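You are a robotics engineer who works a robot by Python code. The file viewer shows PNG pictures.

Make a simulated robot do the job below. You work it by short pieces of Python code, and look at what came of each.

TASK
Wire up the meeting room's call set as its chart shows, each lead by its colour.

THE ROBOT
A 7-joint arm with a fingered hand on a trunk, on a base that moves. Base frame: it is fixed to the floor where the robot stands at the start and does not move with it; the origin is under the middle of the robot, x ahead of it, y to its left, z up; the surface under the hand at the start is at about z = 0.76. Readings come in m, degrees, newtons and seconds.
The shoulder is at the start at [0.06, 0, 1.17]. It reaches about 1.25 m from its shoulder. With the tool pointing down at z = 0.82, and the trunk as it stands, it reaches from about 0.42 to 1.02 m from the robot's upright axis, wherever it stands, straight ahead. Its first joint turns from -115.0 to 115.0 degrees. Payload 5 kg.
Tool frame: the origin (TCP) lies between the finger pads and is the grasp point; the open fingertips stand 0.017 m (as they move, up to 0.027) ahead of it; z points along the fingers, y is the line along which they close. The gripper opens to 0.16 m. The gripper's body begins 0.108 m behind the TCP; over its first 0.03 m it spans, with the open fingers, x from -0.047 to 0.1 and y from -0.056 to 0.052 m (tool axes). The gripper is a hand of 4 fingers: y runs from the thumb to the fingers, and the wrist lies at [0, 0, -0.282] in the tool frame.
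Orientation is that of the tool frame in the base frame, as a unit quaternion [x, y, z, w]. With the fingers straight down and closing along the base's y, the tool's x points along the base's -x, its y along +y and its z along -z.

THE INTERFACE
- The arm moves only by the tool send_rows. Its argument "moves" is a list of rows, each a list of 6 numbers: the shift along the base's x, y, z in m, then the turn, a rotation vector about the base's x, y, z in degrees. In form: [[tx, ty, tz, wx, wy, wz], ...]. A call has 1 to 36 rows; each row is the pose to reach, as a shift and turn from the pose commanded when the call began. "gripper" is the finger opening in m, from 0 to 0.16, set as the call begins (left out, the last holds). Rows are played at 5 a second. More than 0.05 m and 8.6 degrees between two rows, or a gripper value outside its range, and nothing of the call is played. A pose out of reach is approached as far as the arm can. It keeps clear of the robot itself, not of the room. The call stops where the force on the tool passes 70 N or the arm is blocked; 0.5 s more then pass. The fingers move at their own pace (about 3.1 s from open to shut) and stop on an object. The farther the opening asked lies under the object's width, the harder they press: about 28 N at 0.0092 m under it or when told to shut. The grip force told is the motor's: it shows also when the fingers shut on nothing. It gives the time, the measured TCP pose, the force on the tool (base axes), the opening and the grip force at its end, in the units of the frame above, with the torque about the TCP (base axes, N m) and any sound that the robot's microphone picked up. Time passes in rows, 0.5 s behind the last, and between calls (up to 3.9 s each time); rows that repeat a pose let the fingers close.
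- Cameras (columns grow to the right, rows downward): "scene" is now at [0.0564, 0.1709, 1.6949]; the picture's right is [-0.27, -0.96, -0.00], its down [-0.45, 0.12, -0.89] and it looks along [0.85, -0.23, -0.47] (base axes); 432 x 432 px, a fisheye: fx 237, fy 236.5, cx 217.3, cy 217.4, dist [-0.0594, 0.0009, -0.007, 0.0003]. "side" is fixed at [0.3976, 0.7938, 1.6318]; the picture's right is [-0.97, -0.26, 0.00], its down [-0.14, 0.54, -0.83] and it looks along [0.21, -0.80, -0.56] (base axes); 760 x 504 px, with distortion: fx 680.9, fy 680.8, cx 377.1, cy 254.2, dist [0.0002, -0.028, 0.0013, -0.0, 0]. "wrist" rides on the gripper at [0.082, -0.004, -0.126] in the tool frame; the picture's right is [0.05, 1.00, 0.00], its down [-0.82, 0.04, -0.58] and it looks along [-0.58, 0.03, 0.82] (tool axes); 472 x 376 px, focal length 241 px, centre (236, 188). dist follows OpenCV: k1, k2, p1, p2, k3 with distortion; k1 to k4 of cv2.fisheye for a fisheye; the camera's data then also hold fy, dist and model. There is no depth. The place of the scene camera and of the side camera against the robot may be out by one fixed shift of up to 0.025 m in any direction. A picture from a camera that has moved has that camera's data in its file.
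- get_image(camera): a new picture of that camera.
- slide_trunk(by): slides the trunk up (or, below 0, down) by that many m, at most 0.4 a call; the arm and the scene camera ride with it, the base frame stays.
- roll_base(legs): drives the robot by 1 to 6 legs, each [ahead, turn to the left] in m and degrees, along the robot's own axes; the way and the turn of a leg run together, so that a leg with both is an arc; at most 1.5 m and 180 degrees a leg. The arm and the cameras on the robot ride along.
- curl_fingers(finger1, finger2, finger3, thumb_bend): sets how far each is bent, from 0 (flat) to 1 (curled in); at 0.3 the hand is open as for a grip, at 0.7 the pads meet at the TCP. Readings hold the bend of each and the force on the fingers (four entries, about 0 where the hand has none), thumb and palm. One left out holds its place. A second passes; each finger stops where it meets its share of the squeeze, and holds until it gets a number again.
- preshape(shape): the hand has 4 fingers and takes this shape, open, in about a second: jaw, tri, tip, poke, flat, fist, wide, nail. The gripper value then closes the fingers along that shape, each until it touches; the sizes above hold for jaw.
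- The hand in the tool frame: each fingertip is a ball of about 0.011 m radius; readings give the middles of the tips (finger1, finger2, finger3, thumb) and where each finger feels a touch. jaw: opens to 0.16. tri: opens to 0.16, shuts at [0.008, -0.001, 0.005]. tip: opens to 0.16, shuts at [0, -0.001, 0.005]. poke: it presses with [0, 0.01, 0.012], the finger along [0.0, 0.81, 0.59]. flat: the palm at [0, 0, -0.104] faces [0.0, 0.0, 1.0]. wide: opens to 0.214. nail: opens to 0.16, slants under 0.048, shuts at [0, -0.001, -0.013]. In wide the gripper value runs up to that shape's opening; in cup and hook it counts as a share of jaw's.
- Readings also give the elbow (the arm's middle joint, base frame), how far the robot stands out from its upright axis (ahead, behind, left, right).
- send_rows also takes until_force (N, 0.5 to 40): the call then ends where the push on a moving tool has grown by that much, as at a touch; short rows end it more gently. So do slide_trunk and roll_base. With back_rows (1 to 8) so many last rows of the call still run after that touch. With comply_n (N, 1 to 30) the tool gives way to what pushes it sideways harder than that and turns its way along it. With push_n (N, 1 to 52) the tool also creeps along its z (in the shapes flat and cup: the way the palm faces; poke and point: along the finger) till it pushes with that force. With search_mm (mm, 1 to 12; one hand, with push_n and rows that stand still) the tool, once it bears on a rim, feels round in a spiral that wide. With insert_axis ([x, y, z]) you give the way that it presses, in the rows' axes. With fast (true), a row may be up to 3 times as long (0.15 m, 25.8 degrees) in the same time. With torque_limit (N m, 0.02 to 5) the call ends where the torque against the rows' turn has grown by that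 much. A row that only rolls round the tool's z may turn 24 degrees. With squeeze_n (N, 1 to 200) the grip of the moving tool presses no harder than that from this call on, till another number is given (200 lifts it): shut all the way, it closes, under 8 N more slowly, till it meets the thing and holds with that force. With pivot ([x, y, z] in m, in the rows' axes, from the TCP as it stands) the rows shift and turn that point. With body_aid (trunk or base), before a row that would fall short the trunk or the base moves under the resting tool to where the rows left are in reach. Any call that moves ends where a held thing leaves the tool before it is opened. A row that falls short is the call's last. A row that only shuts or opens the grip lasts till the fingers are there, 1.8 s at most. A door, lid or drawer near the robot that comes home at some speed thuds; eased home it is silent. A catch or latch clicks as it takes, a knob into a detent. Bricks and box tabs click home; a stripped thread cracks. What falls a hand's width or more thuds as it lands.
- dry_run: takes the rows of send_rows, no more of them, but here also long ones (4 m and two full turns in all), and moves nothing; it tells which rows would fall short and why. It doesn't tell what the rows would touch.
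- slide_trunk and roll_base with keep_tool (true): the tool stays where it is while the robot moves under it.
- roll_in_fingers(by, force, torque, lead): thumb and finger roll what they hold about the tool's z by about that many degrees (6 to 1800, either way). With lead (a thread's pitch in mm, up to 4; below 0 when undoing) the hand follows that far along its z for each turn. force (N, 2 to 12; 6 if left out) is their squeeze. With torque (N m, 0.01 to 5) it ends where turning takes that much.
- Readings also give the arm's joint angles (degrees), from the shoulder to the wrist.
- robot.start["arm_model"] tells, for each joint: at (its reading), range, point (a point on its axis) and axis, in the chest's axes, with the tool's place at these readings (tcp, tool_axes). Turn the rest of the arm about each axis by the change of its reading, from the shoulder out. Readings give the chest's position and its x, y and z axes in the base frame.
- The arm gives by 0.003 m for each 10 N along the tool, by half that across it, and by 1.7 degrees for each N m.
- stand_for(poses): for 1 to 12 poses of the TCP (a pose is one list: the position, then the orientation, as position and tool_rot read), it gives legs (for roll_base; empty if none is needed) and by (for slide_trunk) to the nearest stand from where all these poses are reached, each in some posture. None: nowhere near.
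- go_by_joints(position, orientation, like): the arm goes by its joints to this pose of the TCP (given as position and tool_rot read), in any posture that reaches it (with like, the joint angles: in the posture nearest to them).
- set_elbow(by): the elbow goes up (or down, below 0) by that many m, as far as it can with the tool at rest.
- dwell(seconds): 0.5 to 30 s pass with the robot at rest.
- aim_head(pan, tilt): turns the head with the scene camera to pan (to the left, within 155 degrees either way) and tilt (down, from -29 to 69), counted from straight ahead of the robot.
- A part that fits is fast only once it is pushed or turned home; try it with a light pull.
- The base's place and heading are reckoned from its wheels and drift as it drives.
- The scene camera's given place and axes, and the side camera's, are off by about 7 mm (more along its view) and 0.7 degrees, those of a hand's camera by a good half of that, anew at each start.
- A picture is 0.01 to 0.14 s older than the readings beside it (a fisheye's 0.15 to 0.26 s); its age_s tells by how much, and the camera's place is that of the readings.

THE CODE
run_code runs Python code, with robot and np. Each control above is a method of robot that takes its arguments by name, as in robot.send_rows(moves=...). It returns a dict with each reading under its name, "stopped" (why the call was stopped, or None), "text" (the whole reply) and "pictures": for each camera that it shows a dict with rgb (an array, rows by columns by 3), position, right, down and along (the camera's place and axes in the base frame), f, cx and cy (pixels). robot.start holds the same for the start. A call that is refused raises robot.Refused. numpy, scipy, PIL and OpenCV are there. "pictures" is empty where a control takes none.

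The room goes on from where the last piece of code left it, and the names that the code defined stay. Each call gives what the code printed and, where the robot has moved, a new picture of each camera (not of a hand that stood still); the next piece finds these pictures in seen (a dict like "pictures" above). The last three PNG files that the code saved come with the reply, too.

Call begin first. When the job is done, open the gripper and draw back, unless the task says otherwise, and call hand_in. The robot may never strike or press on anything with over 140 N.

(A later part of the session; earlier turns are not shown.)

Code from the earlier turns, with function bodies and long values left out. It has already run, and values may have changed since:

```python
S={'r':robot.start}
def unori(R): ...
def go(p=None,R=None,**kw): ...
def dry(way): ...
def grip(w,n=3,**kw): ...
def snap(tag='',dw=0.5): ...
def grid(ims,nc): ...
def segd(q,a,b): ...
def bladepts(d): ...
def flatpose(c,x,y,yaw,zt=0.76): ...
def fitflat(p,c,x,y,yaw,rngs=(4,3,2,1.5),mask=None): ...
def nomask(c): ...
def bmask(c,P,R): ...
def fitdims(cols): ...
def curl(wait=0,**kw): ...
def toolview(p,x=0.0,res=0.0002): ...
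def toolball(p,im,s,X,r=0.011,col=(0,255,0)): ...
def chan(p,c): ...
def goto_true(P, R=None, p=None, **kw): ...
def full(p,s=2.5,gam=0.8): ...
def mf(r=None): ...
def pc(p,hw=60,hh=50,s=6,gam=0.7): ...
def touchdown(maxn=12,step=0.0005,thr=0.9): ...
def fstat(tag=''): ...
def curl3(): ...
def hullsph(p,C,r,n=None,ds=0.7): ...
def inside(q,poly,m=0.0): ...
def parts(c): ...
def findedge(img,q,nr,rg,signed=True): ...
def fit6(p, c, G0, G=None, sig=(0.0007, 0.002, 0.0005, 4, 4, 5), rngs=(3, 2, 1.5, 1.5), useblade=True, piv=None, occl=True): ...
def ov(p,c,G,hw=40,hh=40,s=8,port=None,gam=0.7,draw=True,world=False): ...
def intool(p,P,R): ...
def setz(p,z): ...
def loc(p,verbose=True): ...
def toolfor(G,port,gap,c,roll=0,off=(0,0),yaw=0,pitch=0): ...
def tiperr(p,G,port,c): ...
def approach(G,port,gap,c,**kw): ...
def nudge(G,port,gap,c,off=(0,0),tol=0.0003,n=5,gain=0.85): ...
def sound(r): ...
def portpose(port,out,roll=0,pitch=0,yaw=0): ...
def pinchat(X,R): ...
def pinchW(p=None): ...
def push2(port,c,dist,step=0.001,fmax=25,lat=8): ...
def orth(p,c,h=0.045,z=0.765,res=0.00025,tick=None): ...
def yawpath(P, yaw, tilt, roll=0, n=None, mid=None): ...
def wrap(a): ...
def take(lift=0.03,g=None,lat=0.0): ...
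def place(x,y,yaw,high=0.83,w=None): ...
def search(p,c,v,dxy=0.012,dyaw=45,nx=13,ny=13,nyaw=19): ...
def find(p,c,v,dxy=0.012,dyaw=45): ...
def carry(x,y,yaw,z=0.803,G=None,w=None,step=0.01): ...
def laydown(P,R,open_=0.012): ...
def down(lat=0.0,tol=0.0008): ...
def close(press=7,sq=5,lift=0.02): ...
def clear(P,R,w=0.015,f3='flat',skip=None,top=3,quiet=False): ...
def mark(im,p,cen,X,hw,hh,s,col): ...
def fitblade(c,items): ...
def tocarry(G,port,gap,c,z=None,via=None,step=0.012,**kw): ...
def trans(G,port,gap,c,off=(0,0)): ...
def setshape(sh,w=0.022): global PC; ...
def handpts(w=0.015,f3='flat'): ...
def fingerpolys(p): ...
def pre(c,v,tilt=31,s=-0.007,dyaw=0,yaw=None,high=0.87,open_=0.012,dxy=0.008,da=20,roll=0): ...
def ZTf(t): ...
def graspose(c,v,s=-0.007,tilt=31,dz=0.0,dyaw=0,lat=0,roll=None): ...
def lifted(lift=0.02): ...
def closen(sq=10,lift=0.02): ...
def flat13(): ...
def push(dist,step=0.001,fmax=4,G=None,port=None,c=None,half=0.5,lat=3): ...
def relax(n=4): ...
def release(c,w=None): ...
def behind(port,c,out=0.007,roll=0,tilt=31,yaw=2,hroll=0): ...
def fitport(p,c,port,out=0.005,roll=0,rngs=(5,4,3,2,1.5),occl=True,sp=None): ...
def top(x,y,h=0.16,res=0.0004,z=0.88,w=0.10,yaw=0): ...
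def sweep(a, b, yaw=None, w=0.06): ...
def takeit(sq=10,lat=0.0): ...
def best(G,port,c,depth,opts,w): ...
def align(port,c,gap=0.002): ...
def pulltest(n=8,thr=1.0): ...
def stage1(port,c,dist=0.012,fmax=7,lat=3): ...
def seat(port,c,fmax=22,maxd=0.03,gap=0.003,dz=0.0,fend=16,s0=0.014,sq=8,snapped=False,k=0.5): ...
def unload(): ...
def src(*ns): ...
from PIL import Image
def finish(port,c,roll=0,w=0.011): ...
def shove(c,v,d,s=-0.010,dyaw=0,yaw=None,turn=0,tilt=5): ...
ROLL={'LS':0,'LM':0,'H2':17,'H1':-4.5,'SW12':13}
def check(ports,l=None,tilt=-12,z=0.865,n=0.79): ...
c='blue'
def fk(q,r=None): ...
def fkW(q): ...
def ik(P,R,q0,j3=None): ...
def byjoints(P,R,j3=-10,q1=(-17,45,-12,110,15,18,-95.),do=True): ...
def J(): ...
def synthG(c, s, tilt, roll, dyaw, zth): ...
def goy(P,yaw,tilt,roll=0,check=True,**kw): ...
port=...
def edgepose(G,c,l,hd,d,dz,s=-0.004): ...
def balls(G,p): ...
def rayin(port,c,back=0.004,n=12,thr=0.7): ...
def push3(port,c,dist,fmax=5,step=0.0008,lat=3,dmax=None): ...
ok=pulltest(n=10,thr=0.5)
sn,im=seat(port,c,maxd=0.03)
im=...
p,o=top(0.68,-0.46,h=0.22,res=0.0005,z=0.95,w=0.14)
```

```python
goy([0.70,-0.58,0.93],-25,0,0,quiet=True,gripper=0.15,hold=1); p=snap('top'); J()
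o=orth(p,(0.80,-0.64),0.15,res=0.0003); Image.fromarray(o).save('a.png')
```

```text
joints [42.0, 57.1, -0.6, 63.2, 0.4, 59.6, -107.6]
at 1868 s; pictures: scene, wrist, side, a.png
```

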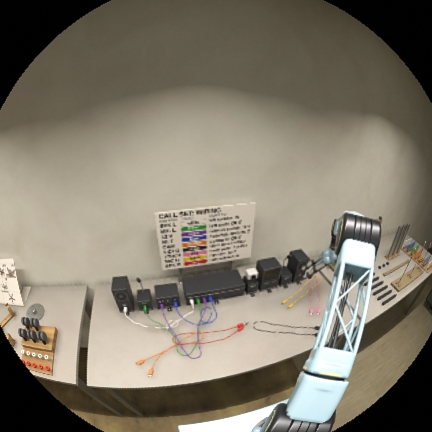

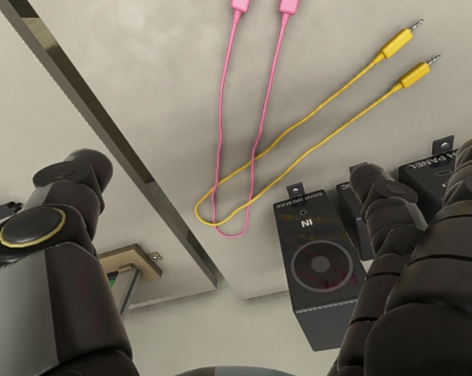

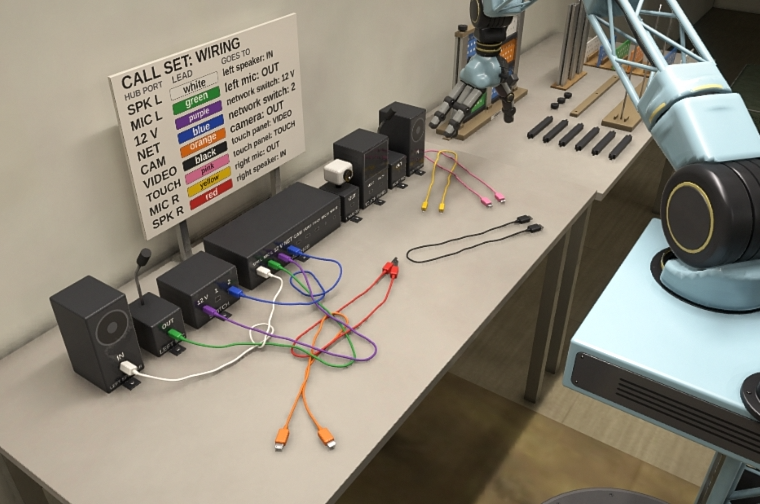

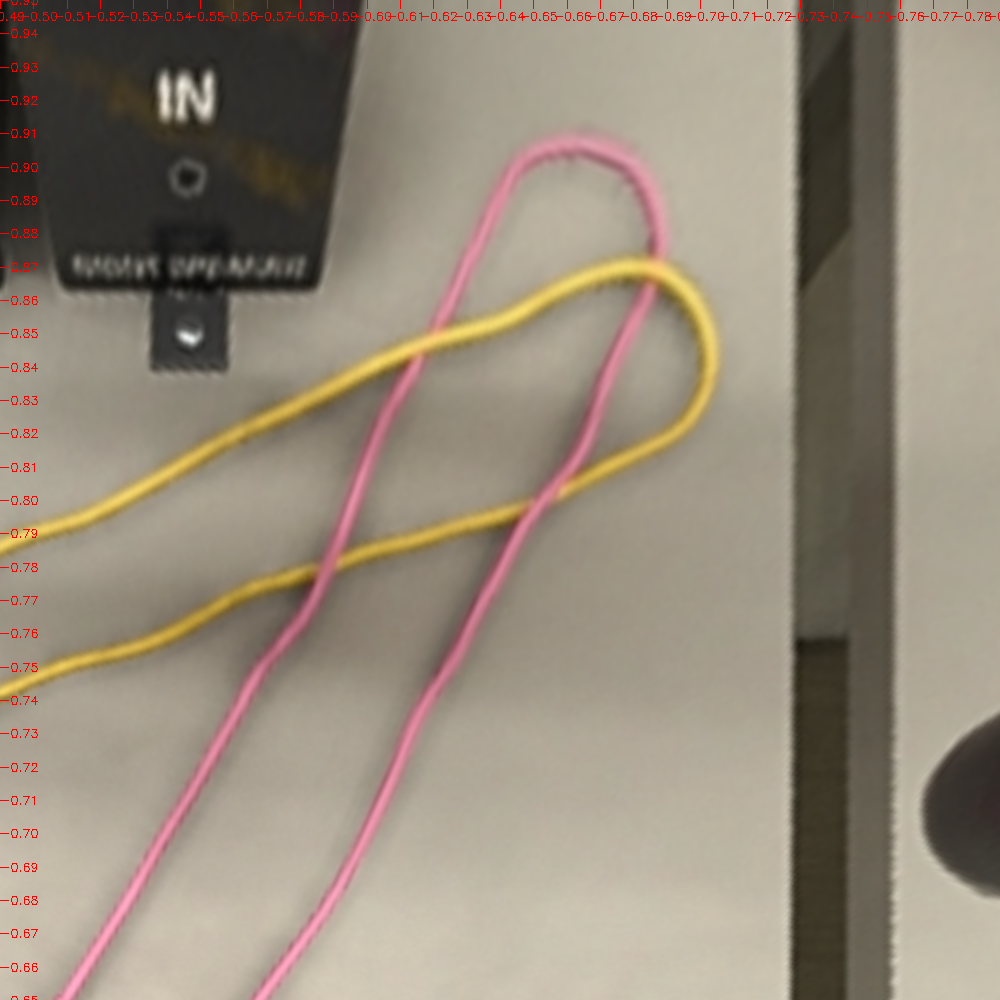

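```python
goy([0.62,-0.2,0.93],0,0,0,quiet=True); p,o=top(0.61,0.16,h=0.15,res=0.0003,z=0.90,w=0.16); Image.fromarray(o).save('a.png'); J()
p,o=top(0.52,0.33,h=0.15,res=0.0004,z=0.90,w=0.16); Image.fromarray(o).save('b.png'); J()
for v in ((0.485,0.335,140),(0.563,0.372,112)): print(find(p,'orange',v))
```

```text
joints [-13.6, 33.2, 3.2, 118.0, -4.1, 28.9, -70.0]
joints [-33.9, 32.9, 2.3, 118.8, -3.1, 28.5, -51.4]
(array([  0.4883,   0.3294, 156.2412]), 0.08738601555609074, 80)
(array([  0.5514,   0.3769, 115.1293]), 0.3234790418025424, 80)
at 1875 s; pictures: scene, wrist, side, a.png, b.png
```

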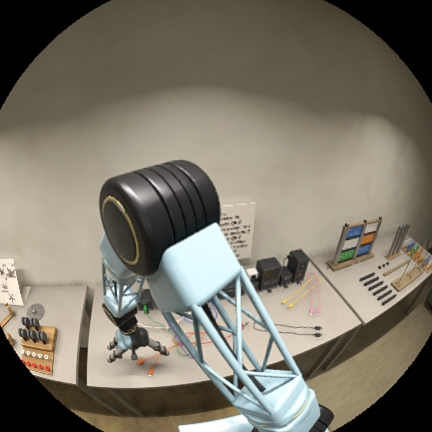

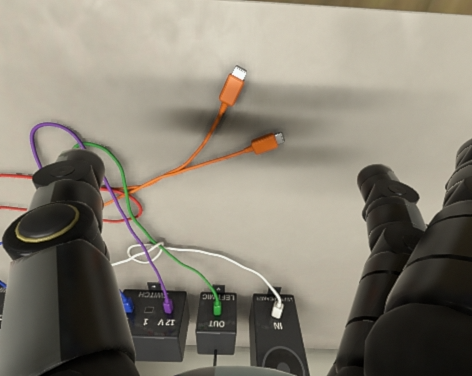

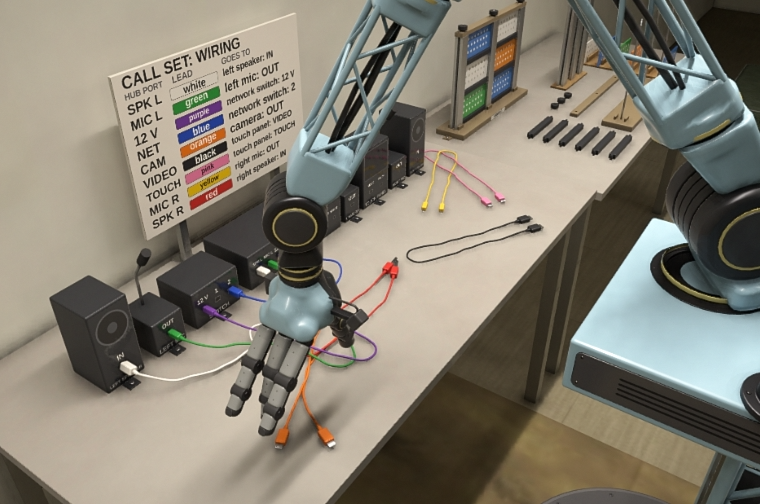

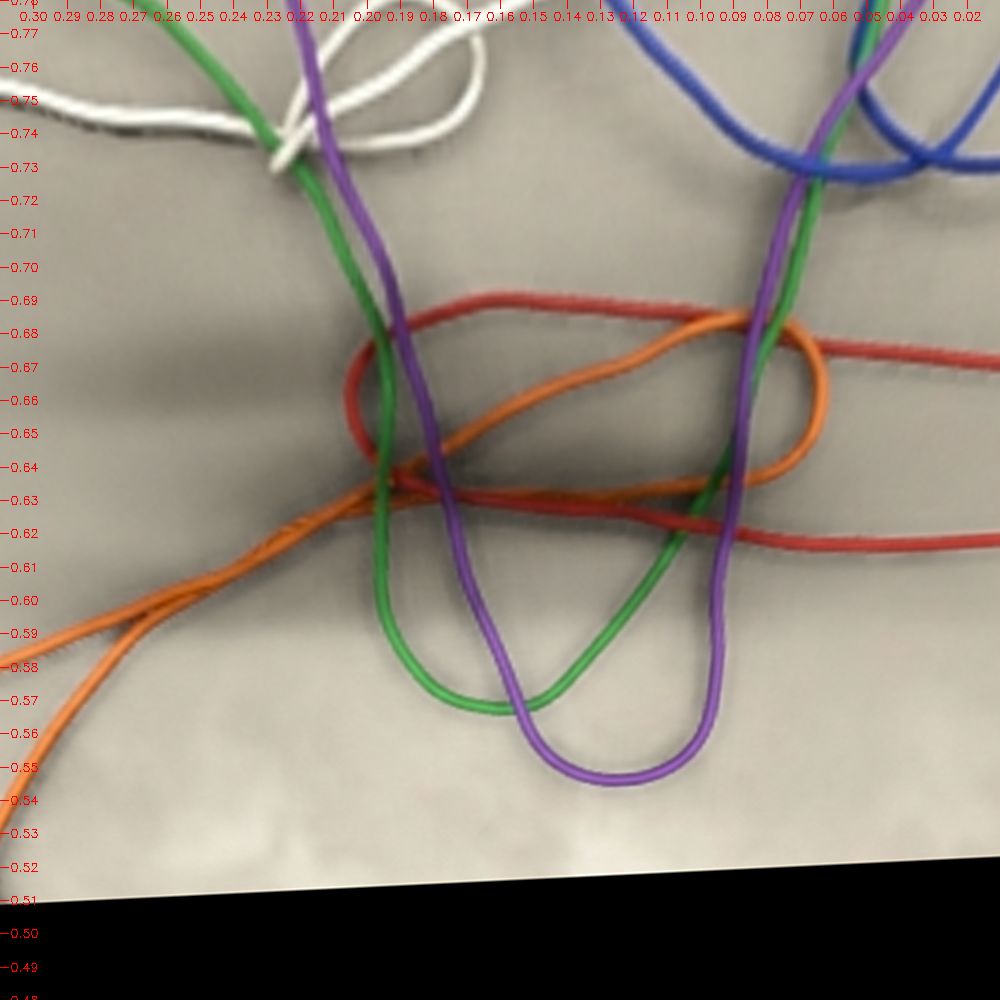

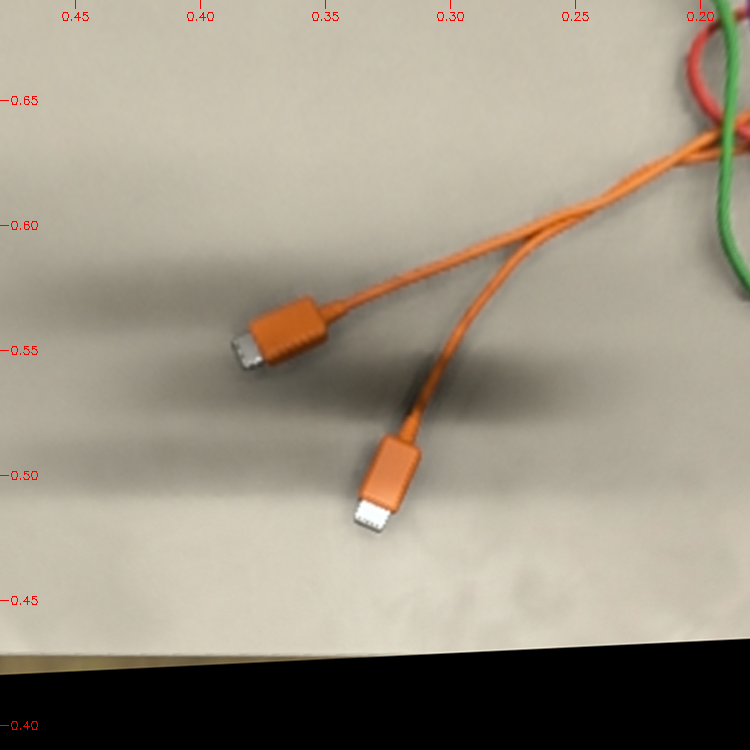

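```python
goy([0.62,-0.05,0.88],-60,0,0,quiet=True,gripper=0.03)
sweep((0.650,-0.076),(0.565,-0.076),yaw=-90,w=0.03); J()
p,o=top(0.60,-0.11,h=0.15,res=0.0004,z=0.88,w=0.12); Image.fromarray(o).save('a.png')
```

```text
touchdown 5 [ 0.6808 -0.0755  0.7808] [-0.11 -0.09  3.11] [0.0, 0.0, 0.0, 0.0, 1.8, 0.1] [None, None, None, [0.003, -0.0311, 0.019]]
 t 1893.1 stop None p [ 0.5952 -0.0753  0.7814] ytr [-89.9   0.3   2.8] F [ 0.8 -0.5  1. ] M [-0.    0.01  0.  ] w 0.0303 gf 0.0
joints [-0.9, 38.4, -10.7, 124.1, 24.4, 16.7, -30.7]
at 1899 s; pictures: scene, wrist, side, a.png
```

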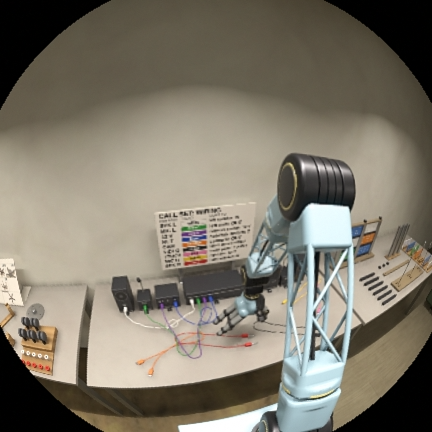

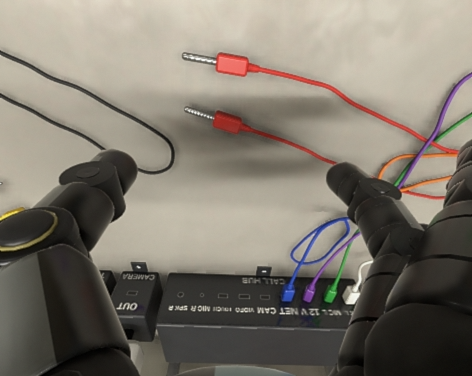

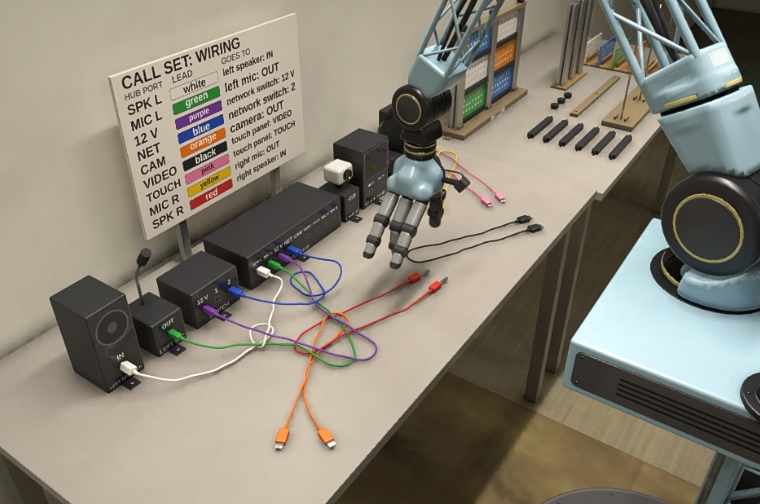

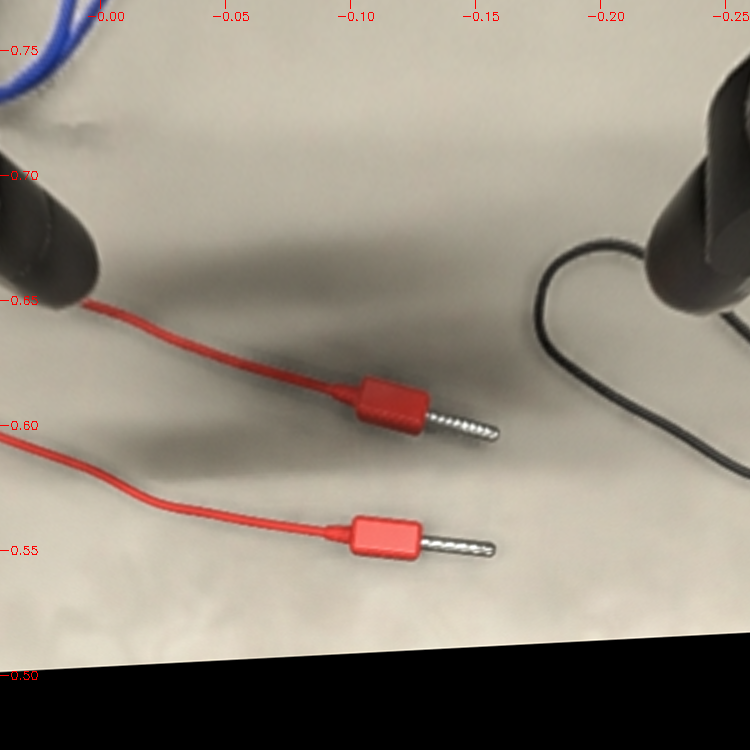

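```python
sweep((0.571,-0.078),(0.485,-0.078),yaw=-90,w=0.036); J()
p,o=top(0.55,-0.11,h=0.15,res=0.0004,z=0.88,w=0.12); Image.fromarray(o).save('a.png')
RED=[find(p,'red',v,0.015,20)[0] for v in ((0.475,-0.12,-100),(0.53,-0.12,-110))]; print(RED); J()
for y in (115,156,-204): print(y, dry(yawpath(np.array([0.52,0.33,0.85]),min(max(y,-175),175),11,3))[:100])
```

```text
touchdown 6 [ 0.6062 -0.0782  0.78  ] [-0.33 -0.26  2.83] [0.0, 0.0, 0.1, 0.0, 2.8, 0.0] [None, None, None, [0.002, -0.0339, 0.0193]]
 t 1918.0 stop None p [ 0.5198 -0.0775  0.7813] ytr [-89.9   0.2   2.8] F [-0.6  0.2  0.1] M [-0.    0.01  0.04] w 0.0366 gf 0.1
joints [4.9, 34.8, -5.5, 134.2, 22.9, 9.0, -32.0]
[array([   0.4581,   -0.1218, -116.0206]), array([   0.5164,   -0.1265, -122.5969])]
joints [20.5, 31.3, 8.8, 127.9, -12.5, 21.6, -91.2]
115 every row is in reach
fingertips at the last pose, as now bent (base frame): [[0.575, 0.057, 0.864],
156 every row is in reach
fingertips at the last pose, as now bent (base frame): [[0.633, -0.011, 0.864]
-204 every row is in reach
fingertips at the last pose, as now bent (base frame): [[0.694, -0.027, 0.864]
at 1924 s; pictures: scene, wrist, side, a.png
```

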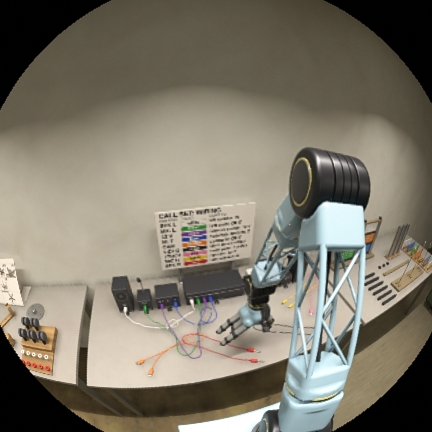

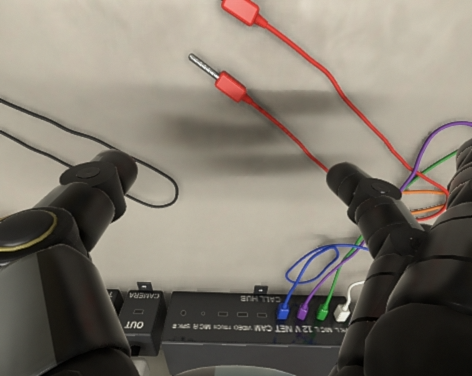

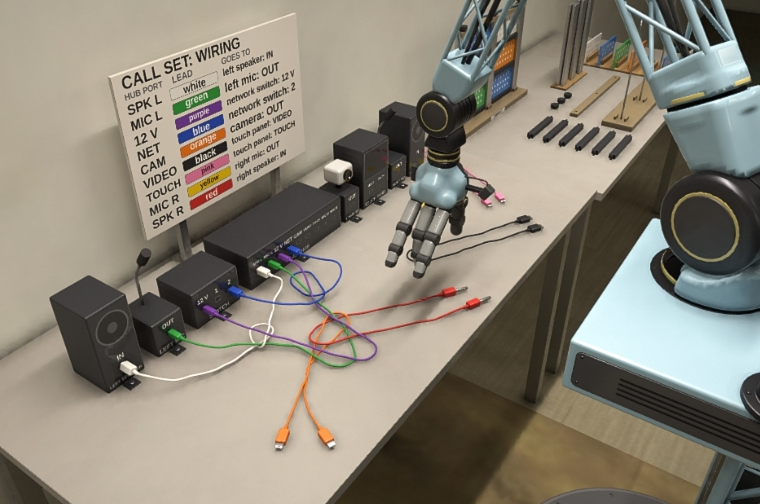

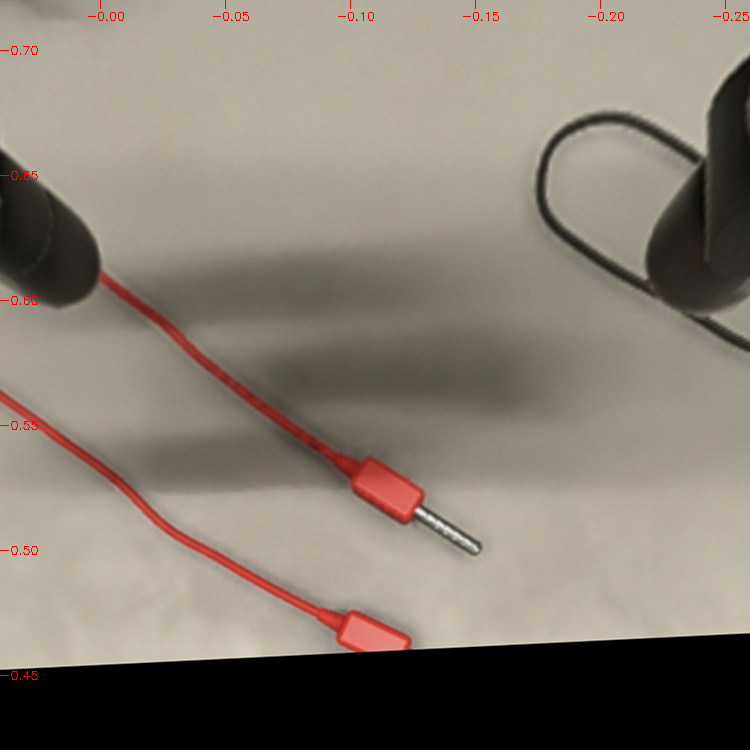

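```python
c='orange'
goy([0.58,0.15,0.88],50,0,0,quiet=True); goy([0.56,0.35,0.87],113,0,0,quiet=True,gripper=0.028); J()
vB,im=shove(c,(0.5514,0.3769,115.1),(0.036,0.004),s=-0.012,yaw=113); Image.fromarray(im).save('a.png'); J()
```

```text
joints [-8.8, 44.2, 33.6, 112.2, -41.1, 36.0, -133.6]
pre [  0.549    0.3763 114.0567] 0.06 81 w 0.0279
clearance mm [('relLS:th', np.float64(201.5)), ('relLM:th', np.float64(207.9))]
touchdown 7 [0.5567 0.363  0.7788] [0.03 0.4  1.54] [0.1, 0.3, 0.1, 0.0, 1.6, 0.0] [None, None, None, [0.0087, -0.0303, 0.0191]]
[ 0.4 -0.1  0.3] None
now [  0.5835   0.3878 105.2925] 0.13 80
joints [-6.5, 52.3, 34.3, 106.4, -41.9, 33.4, -138.1]
at 1948 s; pictures: scene, wrist, side, a.png
```

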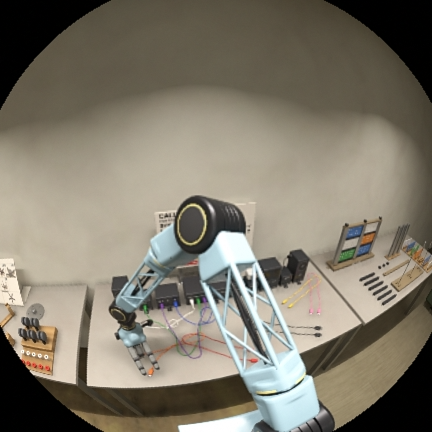

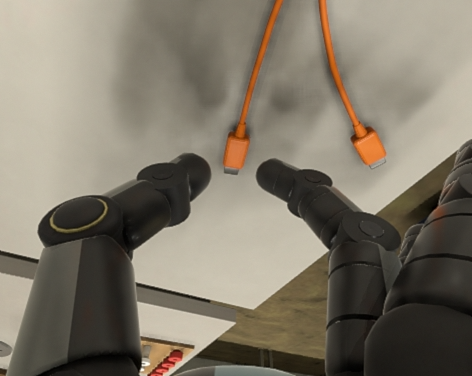

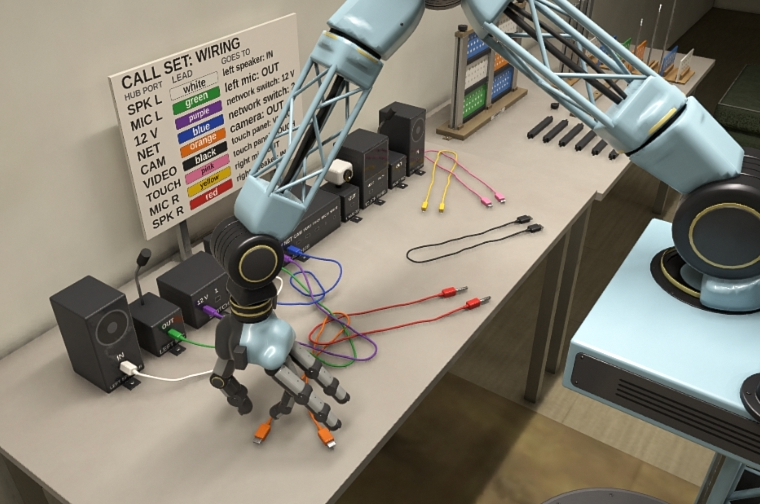

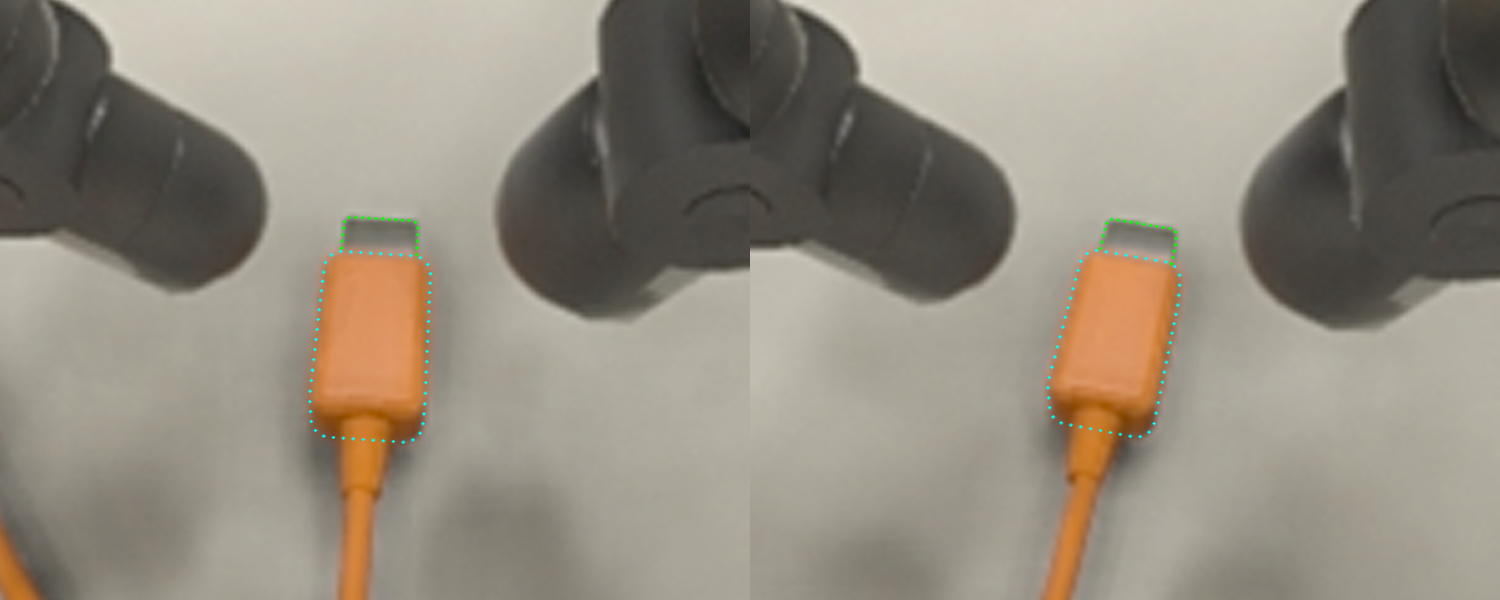

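```python
go(S['cmd'][0]+[0,0,0.03],step=0.02,quiet=True)
setshape('nail',0.027)
im=pre(c,vB,tilt=12,s=-0.002,open_=0.011,roll=3.2,dyaw=4,yaw=109,high=0.84)
im=takeit(10); Image.fromarray(im).save('b.png')
G=S['hold']['G']
best(G,'CAM',c,0.004,[(3,0,0),(4,0,0),(5,0,0),(4,2,1)],0.014); J()
```

```text
pre [  0.5832   0.3886 105.5684] 0.13 80 w 0.0262
clearance mm [('relLS:th', np.float64(151.1)), ('relLM:th', np.float64(158.3))]
touchdown 2 [0.5883 0.3668 0.7607] [0.63 0.45 2.08] [0.0, 0.0, 0.0, 0.0, 2.7, 0.0] [None, None, None, [0.0082, -0.0227, -0.0025]]
down [  0.5835   0.3883 105.6818] 0.13 80 s -2.5 lat 0.9 h 7.3
closed bend [0.12, 0.73, 0.27, 0.57] ff [3.7, 8.1, 0.2, 0.1, 7.9, 0.0] tips [0.0009, 0.0156, -0.0118] [-0.0006, -0.0206, -0.0144] touch [[0.0315, 0.1125, 0.0032], [0.0011, 0.0069, -0.0125], None, [-0.0002, -0.0101, -0.0117]] F [-1.7 -1.   3.5]
lift bend [0.26, 0.73, 0.27, 0.57] ff [0.0, 8.1, 0.1, 0.0, 8.0, 0.1] tips [0.0009, 0.0156, -0.0118] [-0.0006, -0.0206, -0.0144] touch [None, [0.0008, 0.0069, -0.012], None, [0.0009, -0.0097, -0.0117]] F [ 0.5 -0.8  0.1]
fit6 d(mm) [ 0.5  -0.37  0.6 ] rot(r,p,y) [ 2.6  1.1 -0.5] res 0.11 n 60 30
balls from rear centre (mm) [ 1.1 16.8  5.6] [  3.3 -19.3   7.9] hand vs plug ytr [ 4.4 12.9  0.4]
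flat bend [0.01, 0.73, 0.01, 0.57] ff [0.1, 8.1, 0.1, 0.1, 7.9, 0.1] tips [0.0009, 0.0156, -0.0118] [-0.0006, -0.0206, -0.0144] touch [None, [0.0009, 0.0067, -0.0124], None, [0.0001, -0.0098, -0.0124]] F [ 0.1  0.1 -0. ]
(3, 0, 0) clearance mm [('HUB:f3', np.float64(6.5)), ('TP:palm', np.float64(12.3))]
(4, 0, 0) clearance mm [('HUB:f3', np.float64(8.7)), ('TP:th', np.float64(11.6))]
(5, 0, 0) clearance mm [('TP:th', np.float64(10.8)), ('HUB:f3', np.float64(10.9))]
(4, 2, 1) clearance mm [('HUB:f3', np.float64(9.3)), ('TP:th', np.float64(12.1))]
joints [-1.4, 57.4, 37.2, 105.3, -37.4, 31.4, -141.5]
at 1972 s; pictures: scene, wrist, side, b.png
```

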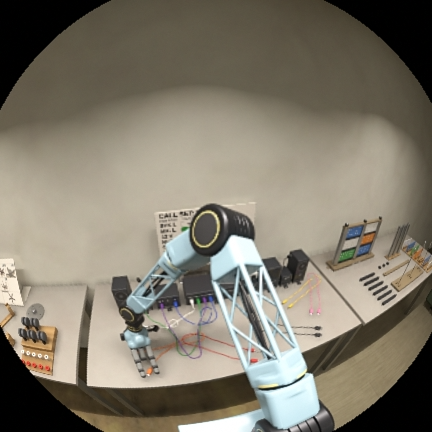

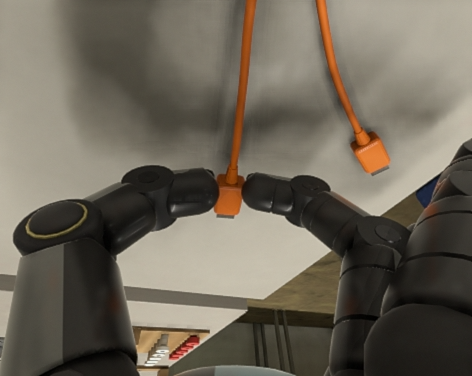

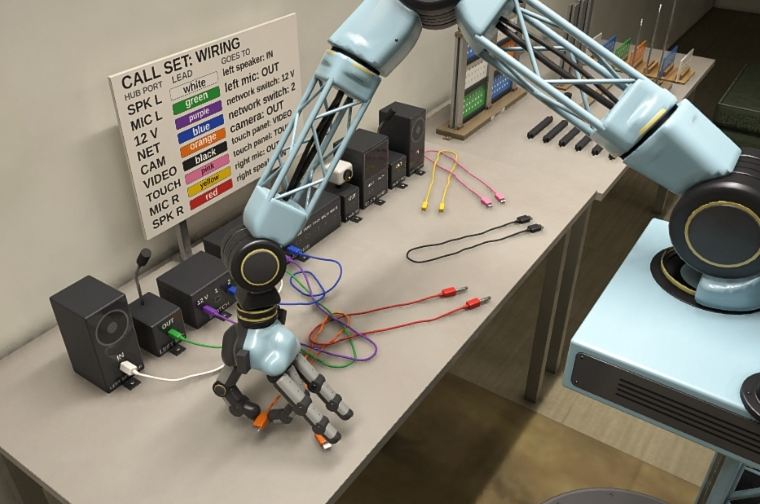

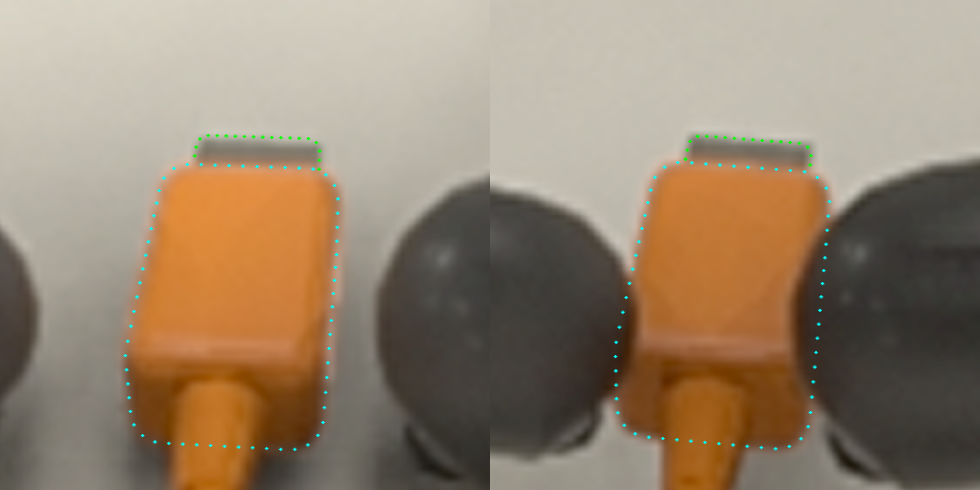

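```python
a=unori(S['cmd'][1])
for P in ((0.585,0.42,0.81),(0.58,0.50,0.83),(0.58,0.55,0.90),(0.58,0.53,1.0)):
    r=goy(P,100,8,0,step=0.01,astep=3,quiet=True,hold=3); print(P,mf().round(2),r['finger forces'][1],r['stopped'])
    if r['stopped'] or np.linalg.norm(mf())>2: break
J()
```

```text
(0.585, 0.42, 0.81) [ 0.19 -0.14 -0.43] 8.1 None
(0.58, 0.5, 0.83) [-0.07  0.31 -0.22] 8.1 None
(0.58, 0.55, 0.9) [-0.08  0.13  0.68] 8.1 None
(0.58, 0.53, 1.0) [-0.02 -0.12 -0.05] 8.1 None
joints [-16.2, 43.9, 40.0, 92.6, -27.0, 49.0, -126.5]
at 1982 s; pictures: scene, wrist, side
```

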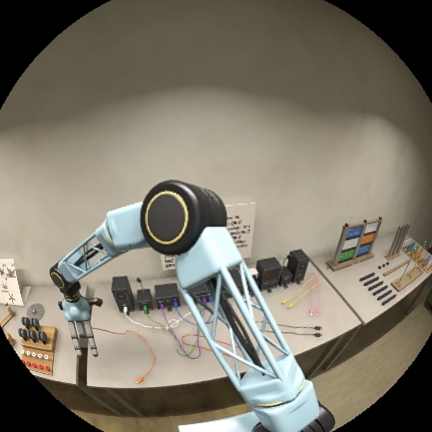

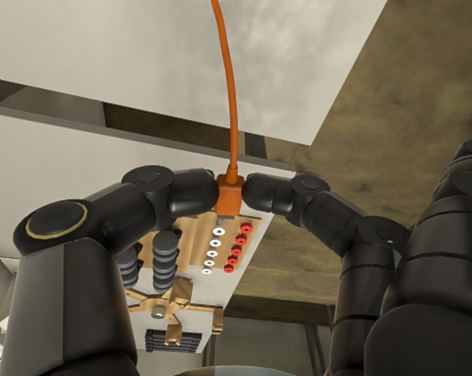

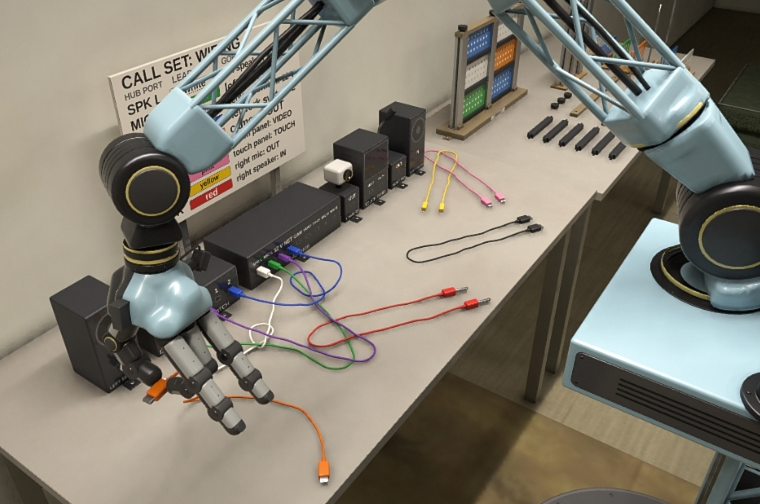

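```python
port='CAM'
for P,y in (((0.60,0.42,1.13),55),((0.64,0.20,1.13),10),((0.70,-0.02,1.03),0),((0.73,-0.16,0.92),3)):
    r=goy(P,y,4,0,step=0.015,astep=4,quiet=True,hold=2); print(P,mf().round(2),r['finger forces'][1],r['stopped'])
    if r['stopped'] or np.linalg.norm(mf())>2: raise Exception('pull')
J()
p=tocarry(G,port,0.07,c,z=0.84,step=0.01,yaw=2,pitch=0,roll=0); J(); G=S['hold']['G']; balls(G,p)
pA=trans(G,port,0.016,c); pB=trans(G,port,0.005,c); pC=nudge(G,port,0.002,c,n=3)
Image.fromarray(grid([ov(x,c,G,22,32,8,port=port,draw=d,gam=0.55) for x,d in((p,1),(pA,1),(pC,1),(pC,0))],4)).save('a.png')
```

```text
(0.6, 0.42, 1.13) [ 0.05 -0.24 -0.31] 7.9 None
(0.64, 0.2, 1.13) [-0.12 -0.54 -0.45] 8.0 None
(0.7, -0.02, 1.03) [ 0.2  -0.39 -0.31] 8.0 None
(0.73, -0.16, 0.92) [ 0.09 -0.26 -0.57] 8.0 None
joints [22.2, 39.4, 11.2, 102.3, -10.9, 35.5, -97.9]
carried bend [0.01, 0.73, 0.01, 0.57] ff [0.0, 8.0, 0.1, 0.0, 7.8, 0.1] tips [0.0009, 0.0156, -0.0118] [-0.0006, -0.0206, -0.0144] touch [None, [0.001, 0.0068, -0.0111], None, [-0.0002, -0.0095, -0.0123]] F [-0.8 -1.  -0.5]
loc 7 shift [ 0.49 -0.15 -0.37] res 0.05 ['L_H8', 'H9', 'L_H9', 'CAM', 'L_CAM', 'N4_-1', 'N4_1']
fit6 d(mm) [ 0.48 -0.33  0.14] rot(r,p,y) [ 3.2 -0.8 -0.1] res 0.12 n 61 32
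tip-port mm [-69.01  -0.22  -0.59] ypr [1.8 2.3 0.5]
joints [32.6, 52.9, 14.3, 98.0, -13.6, 19.2, -108.4]
balls from rear centre (mm) [ 1.2 16.8  6. ] [  3.2 -19.3   8.6] hand vs plug ytr [ 4.  10.9 -0.1]
tip-port mm [-17.04  -0.18   0.58] ypr [1.9 2.2 0.5]
tip-port mm [-4.48  0.51 -0.3 ] ypr [1.9 2.2 0.5]
tip-port mm [-2.45 -0.15  0.48] ypr [2.  2.2 0.5]
tip-port mm [-2.14  0.29 -0.44] ypr [1.9 2.3 0.4]
tip-port mm [-2.16  0.27 -0.43] ypr [1.9 2.3 0.4]
at 2009 s; pictures: scene, wrist, side, a.png
```

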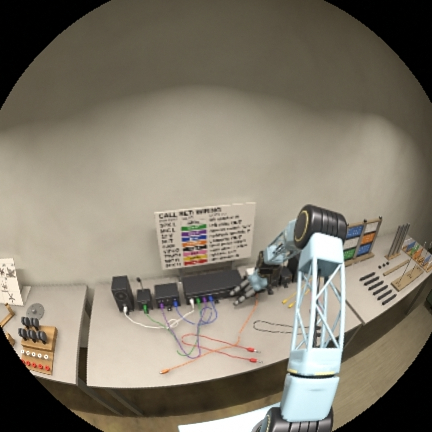

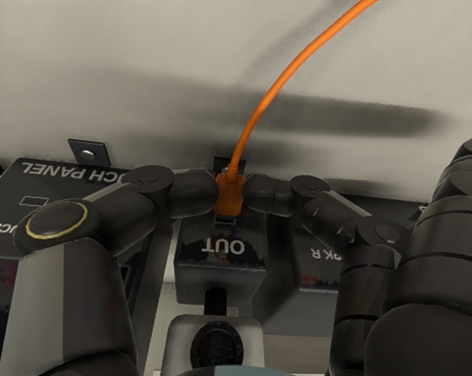

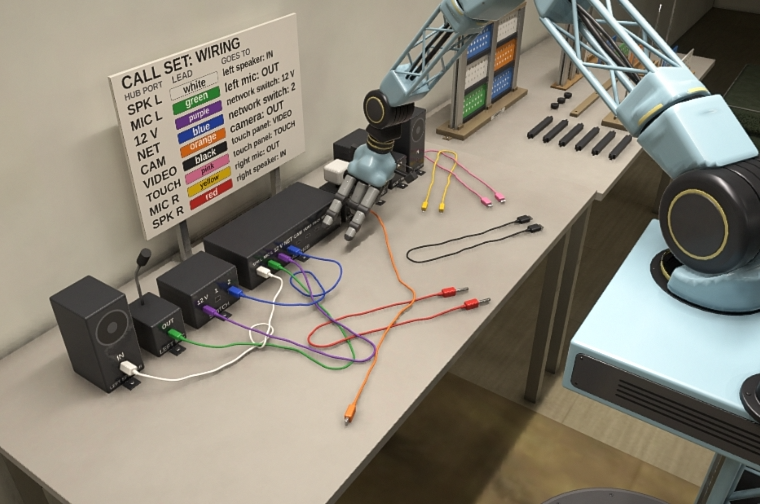

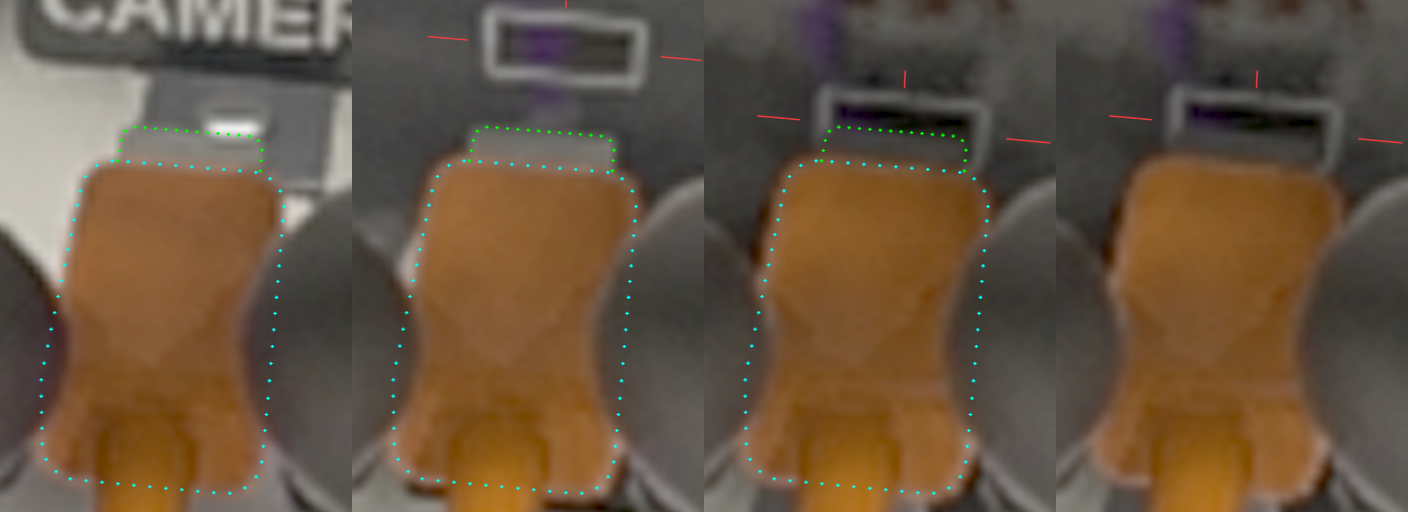

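```python
go(S['cmd'][0]+[0.0006,-0.0003,0.0004],hold=3,quiet=True); print(mf())
e,im=push3(port,c,0.009,fmax=5.5,dmax=6); Image.fromarray(im).save('a.png')
```

```text
[ 0.0255  0.1366 -0.22  ]
0.5:[-0.1 0.2 0.1] f2 8.0 th 7.6 | 0.5:[-0.1 0.1 -0.4] f2 7.9 th 7.6 | 0.8:[-0.5 0.5 -0.3] f2 8.1 th 7.4 | 0.8:[-2.2 0.3 0.2] f2 8.3 th 7.8 | 1.2:[-2.6 0.5 0.0] f2 8.4 th 7.7 | 1.5:[-3.4 0.7 0.2] f2 8.6 th 7.6 | 3.6:[-4.4 0.1 0.6] f2 8.7 th 7.8 | 3.6:[-4.2 0.1 0.6] f2 8.7 th 7.9 | 4.1:[-6.1 0.3 0.4] f2 8.8 th 8.3
tip-port mm [ 3.83 -0.4   0.94] ypr [1.9 2.3 0.5]
 bend [0.01, 0.73, 0.01, 0.57] ff [0.0, 8.8, 0.0, 0.0, 8.4, 0.1] tips [0.0009, 0.0156, -0.0118] [-0.0001, -0.0193, -0.0157] touch [None, [-0.0005, 0.0073, -0.0119], None, [0.0002, -0.0106, -0.012]] F [-6.2  0.2  0.7]
at 2021 s; pictures: scene, wrist, side, a.png
```

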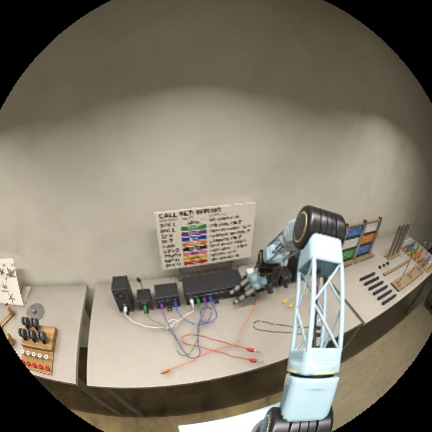

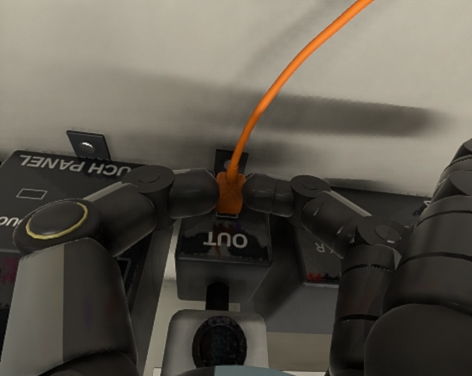

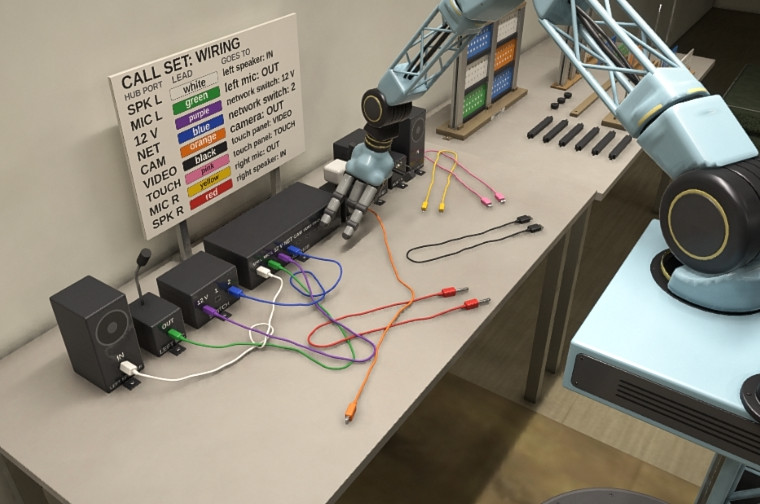

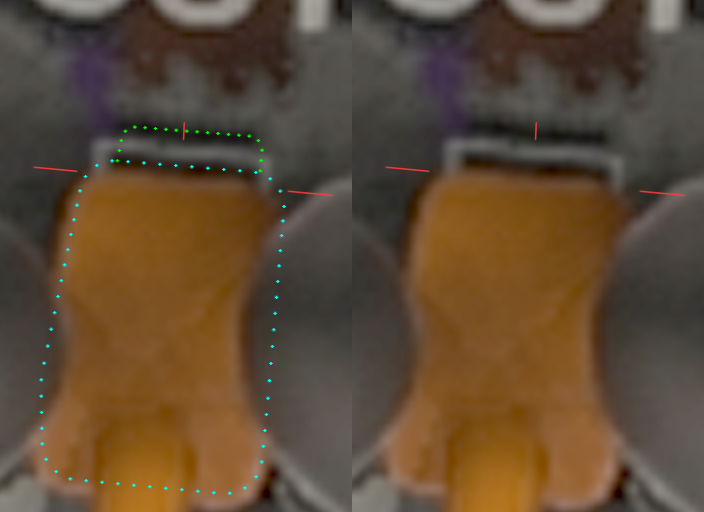

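```python
e,im=push3(port,c,0.0016,fmax=7.2); Image.fromarray(im).save('a.png')
ok=pulltest(n=10,thr=0.8); print(ok)
p=snap('in'); loc(p,False); b=fitport(p,c,port,0.005,0); Image.fromarray(ov(p,c,portpose(port,*b),25,32,8,port=port,world=True,gam=0.55)).save('b.png')
```

```text
5.7:[-7.1 -0.2 1.0] f2 9.0 th 8.5 | 6.3:[-8.0 -0.1 1.3] f2 9.2 th 8.6
tip-port mm [ 5.95 -0.68  2.21] ypr [1.9 2.4 0.4]
 bend [0.01, 0.73, 0.01, 0.57] ff [0.1, 9.2, 0.0, 0.0, 8.6, 0.1] tips [0.0009, 0.0156, -0.0118] [-0.0001, -0.0193, -0.0157] touch [None, [-0.0001, 0.0075, -0.0116], None, [0.0001, -0.0097, -0.0118]] F [-8.2 -0.6  1.2]
pull [np.float64(-5.0), np.float64(-4.6), np.float64(-1.9), np.float64(1.4)]
True
fitport CAM out mm 5.4 roll 0.4 pitch -2.4 yaw 3.1 res 0.17 54
at 2027 s; pictures: scene, wrist, side, a.png, b.png
```

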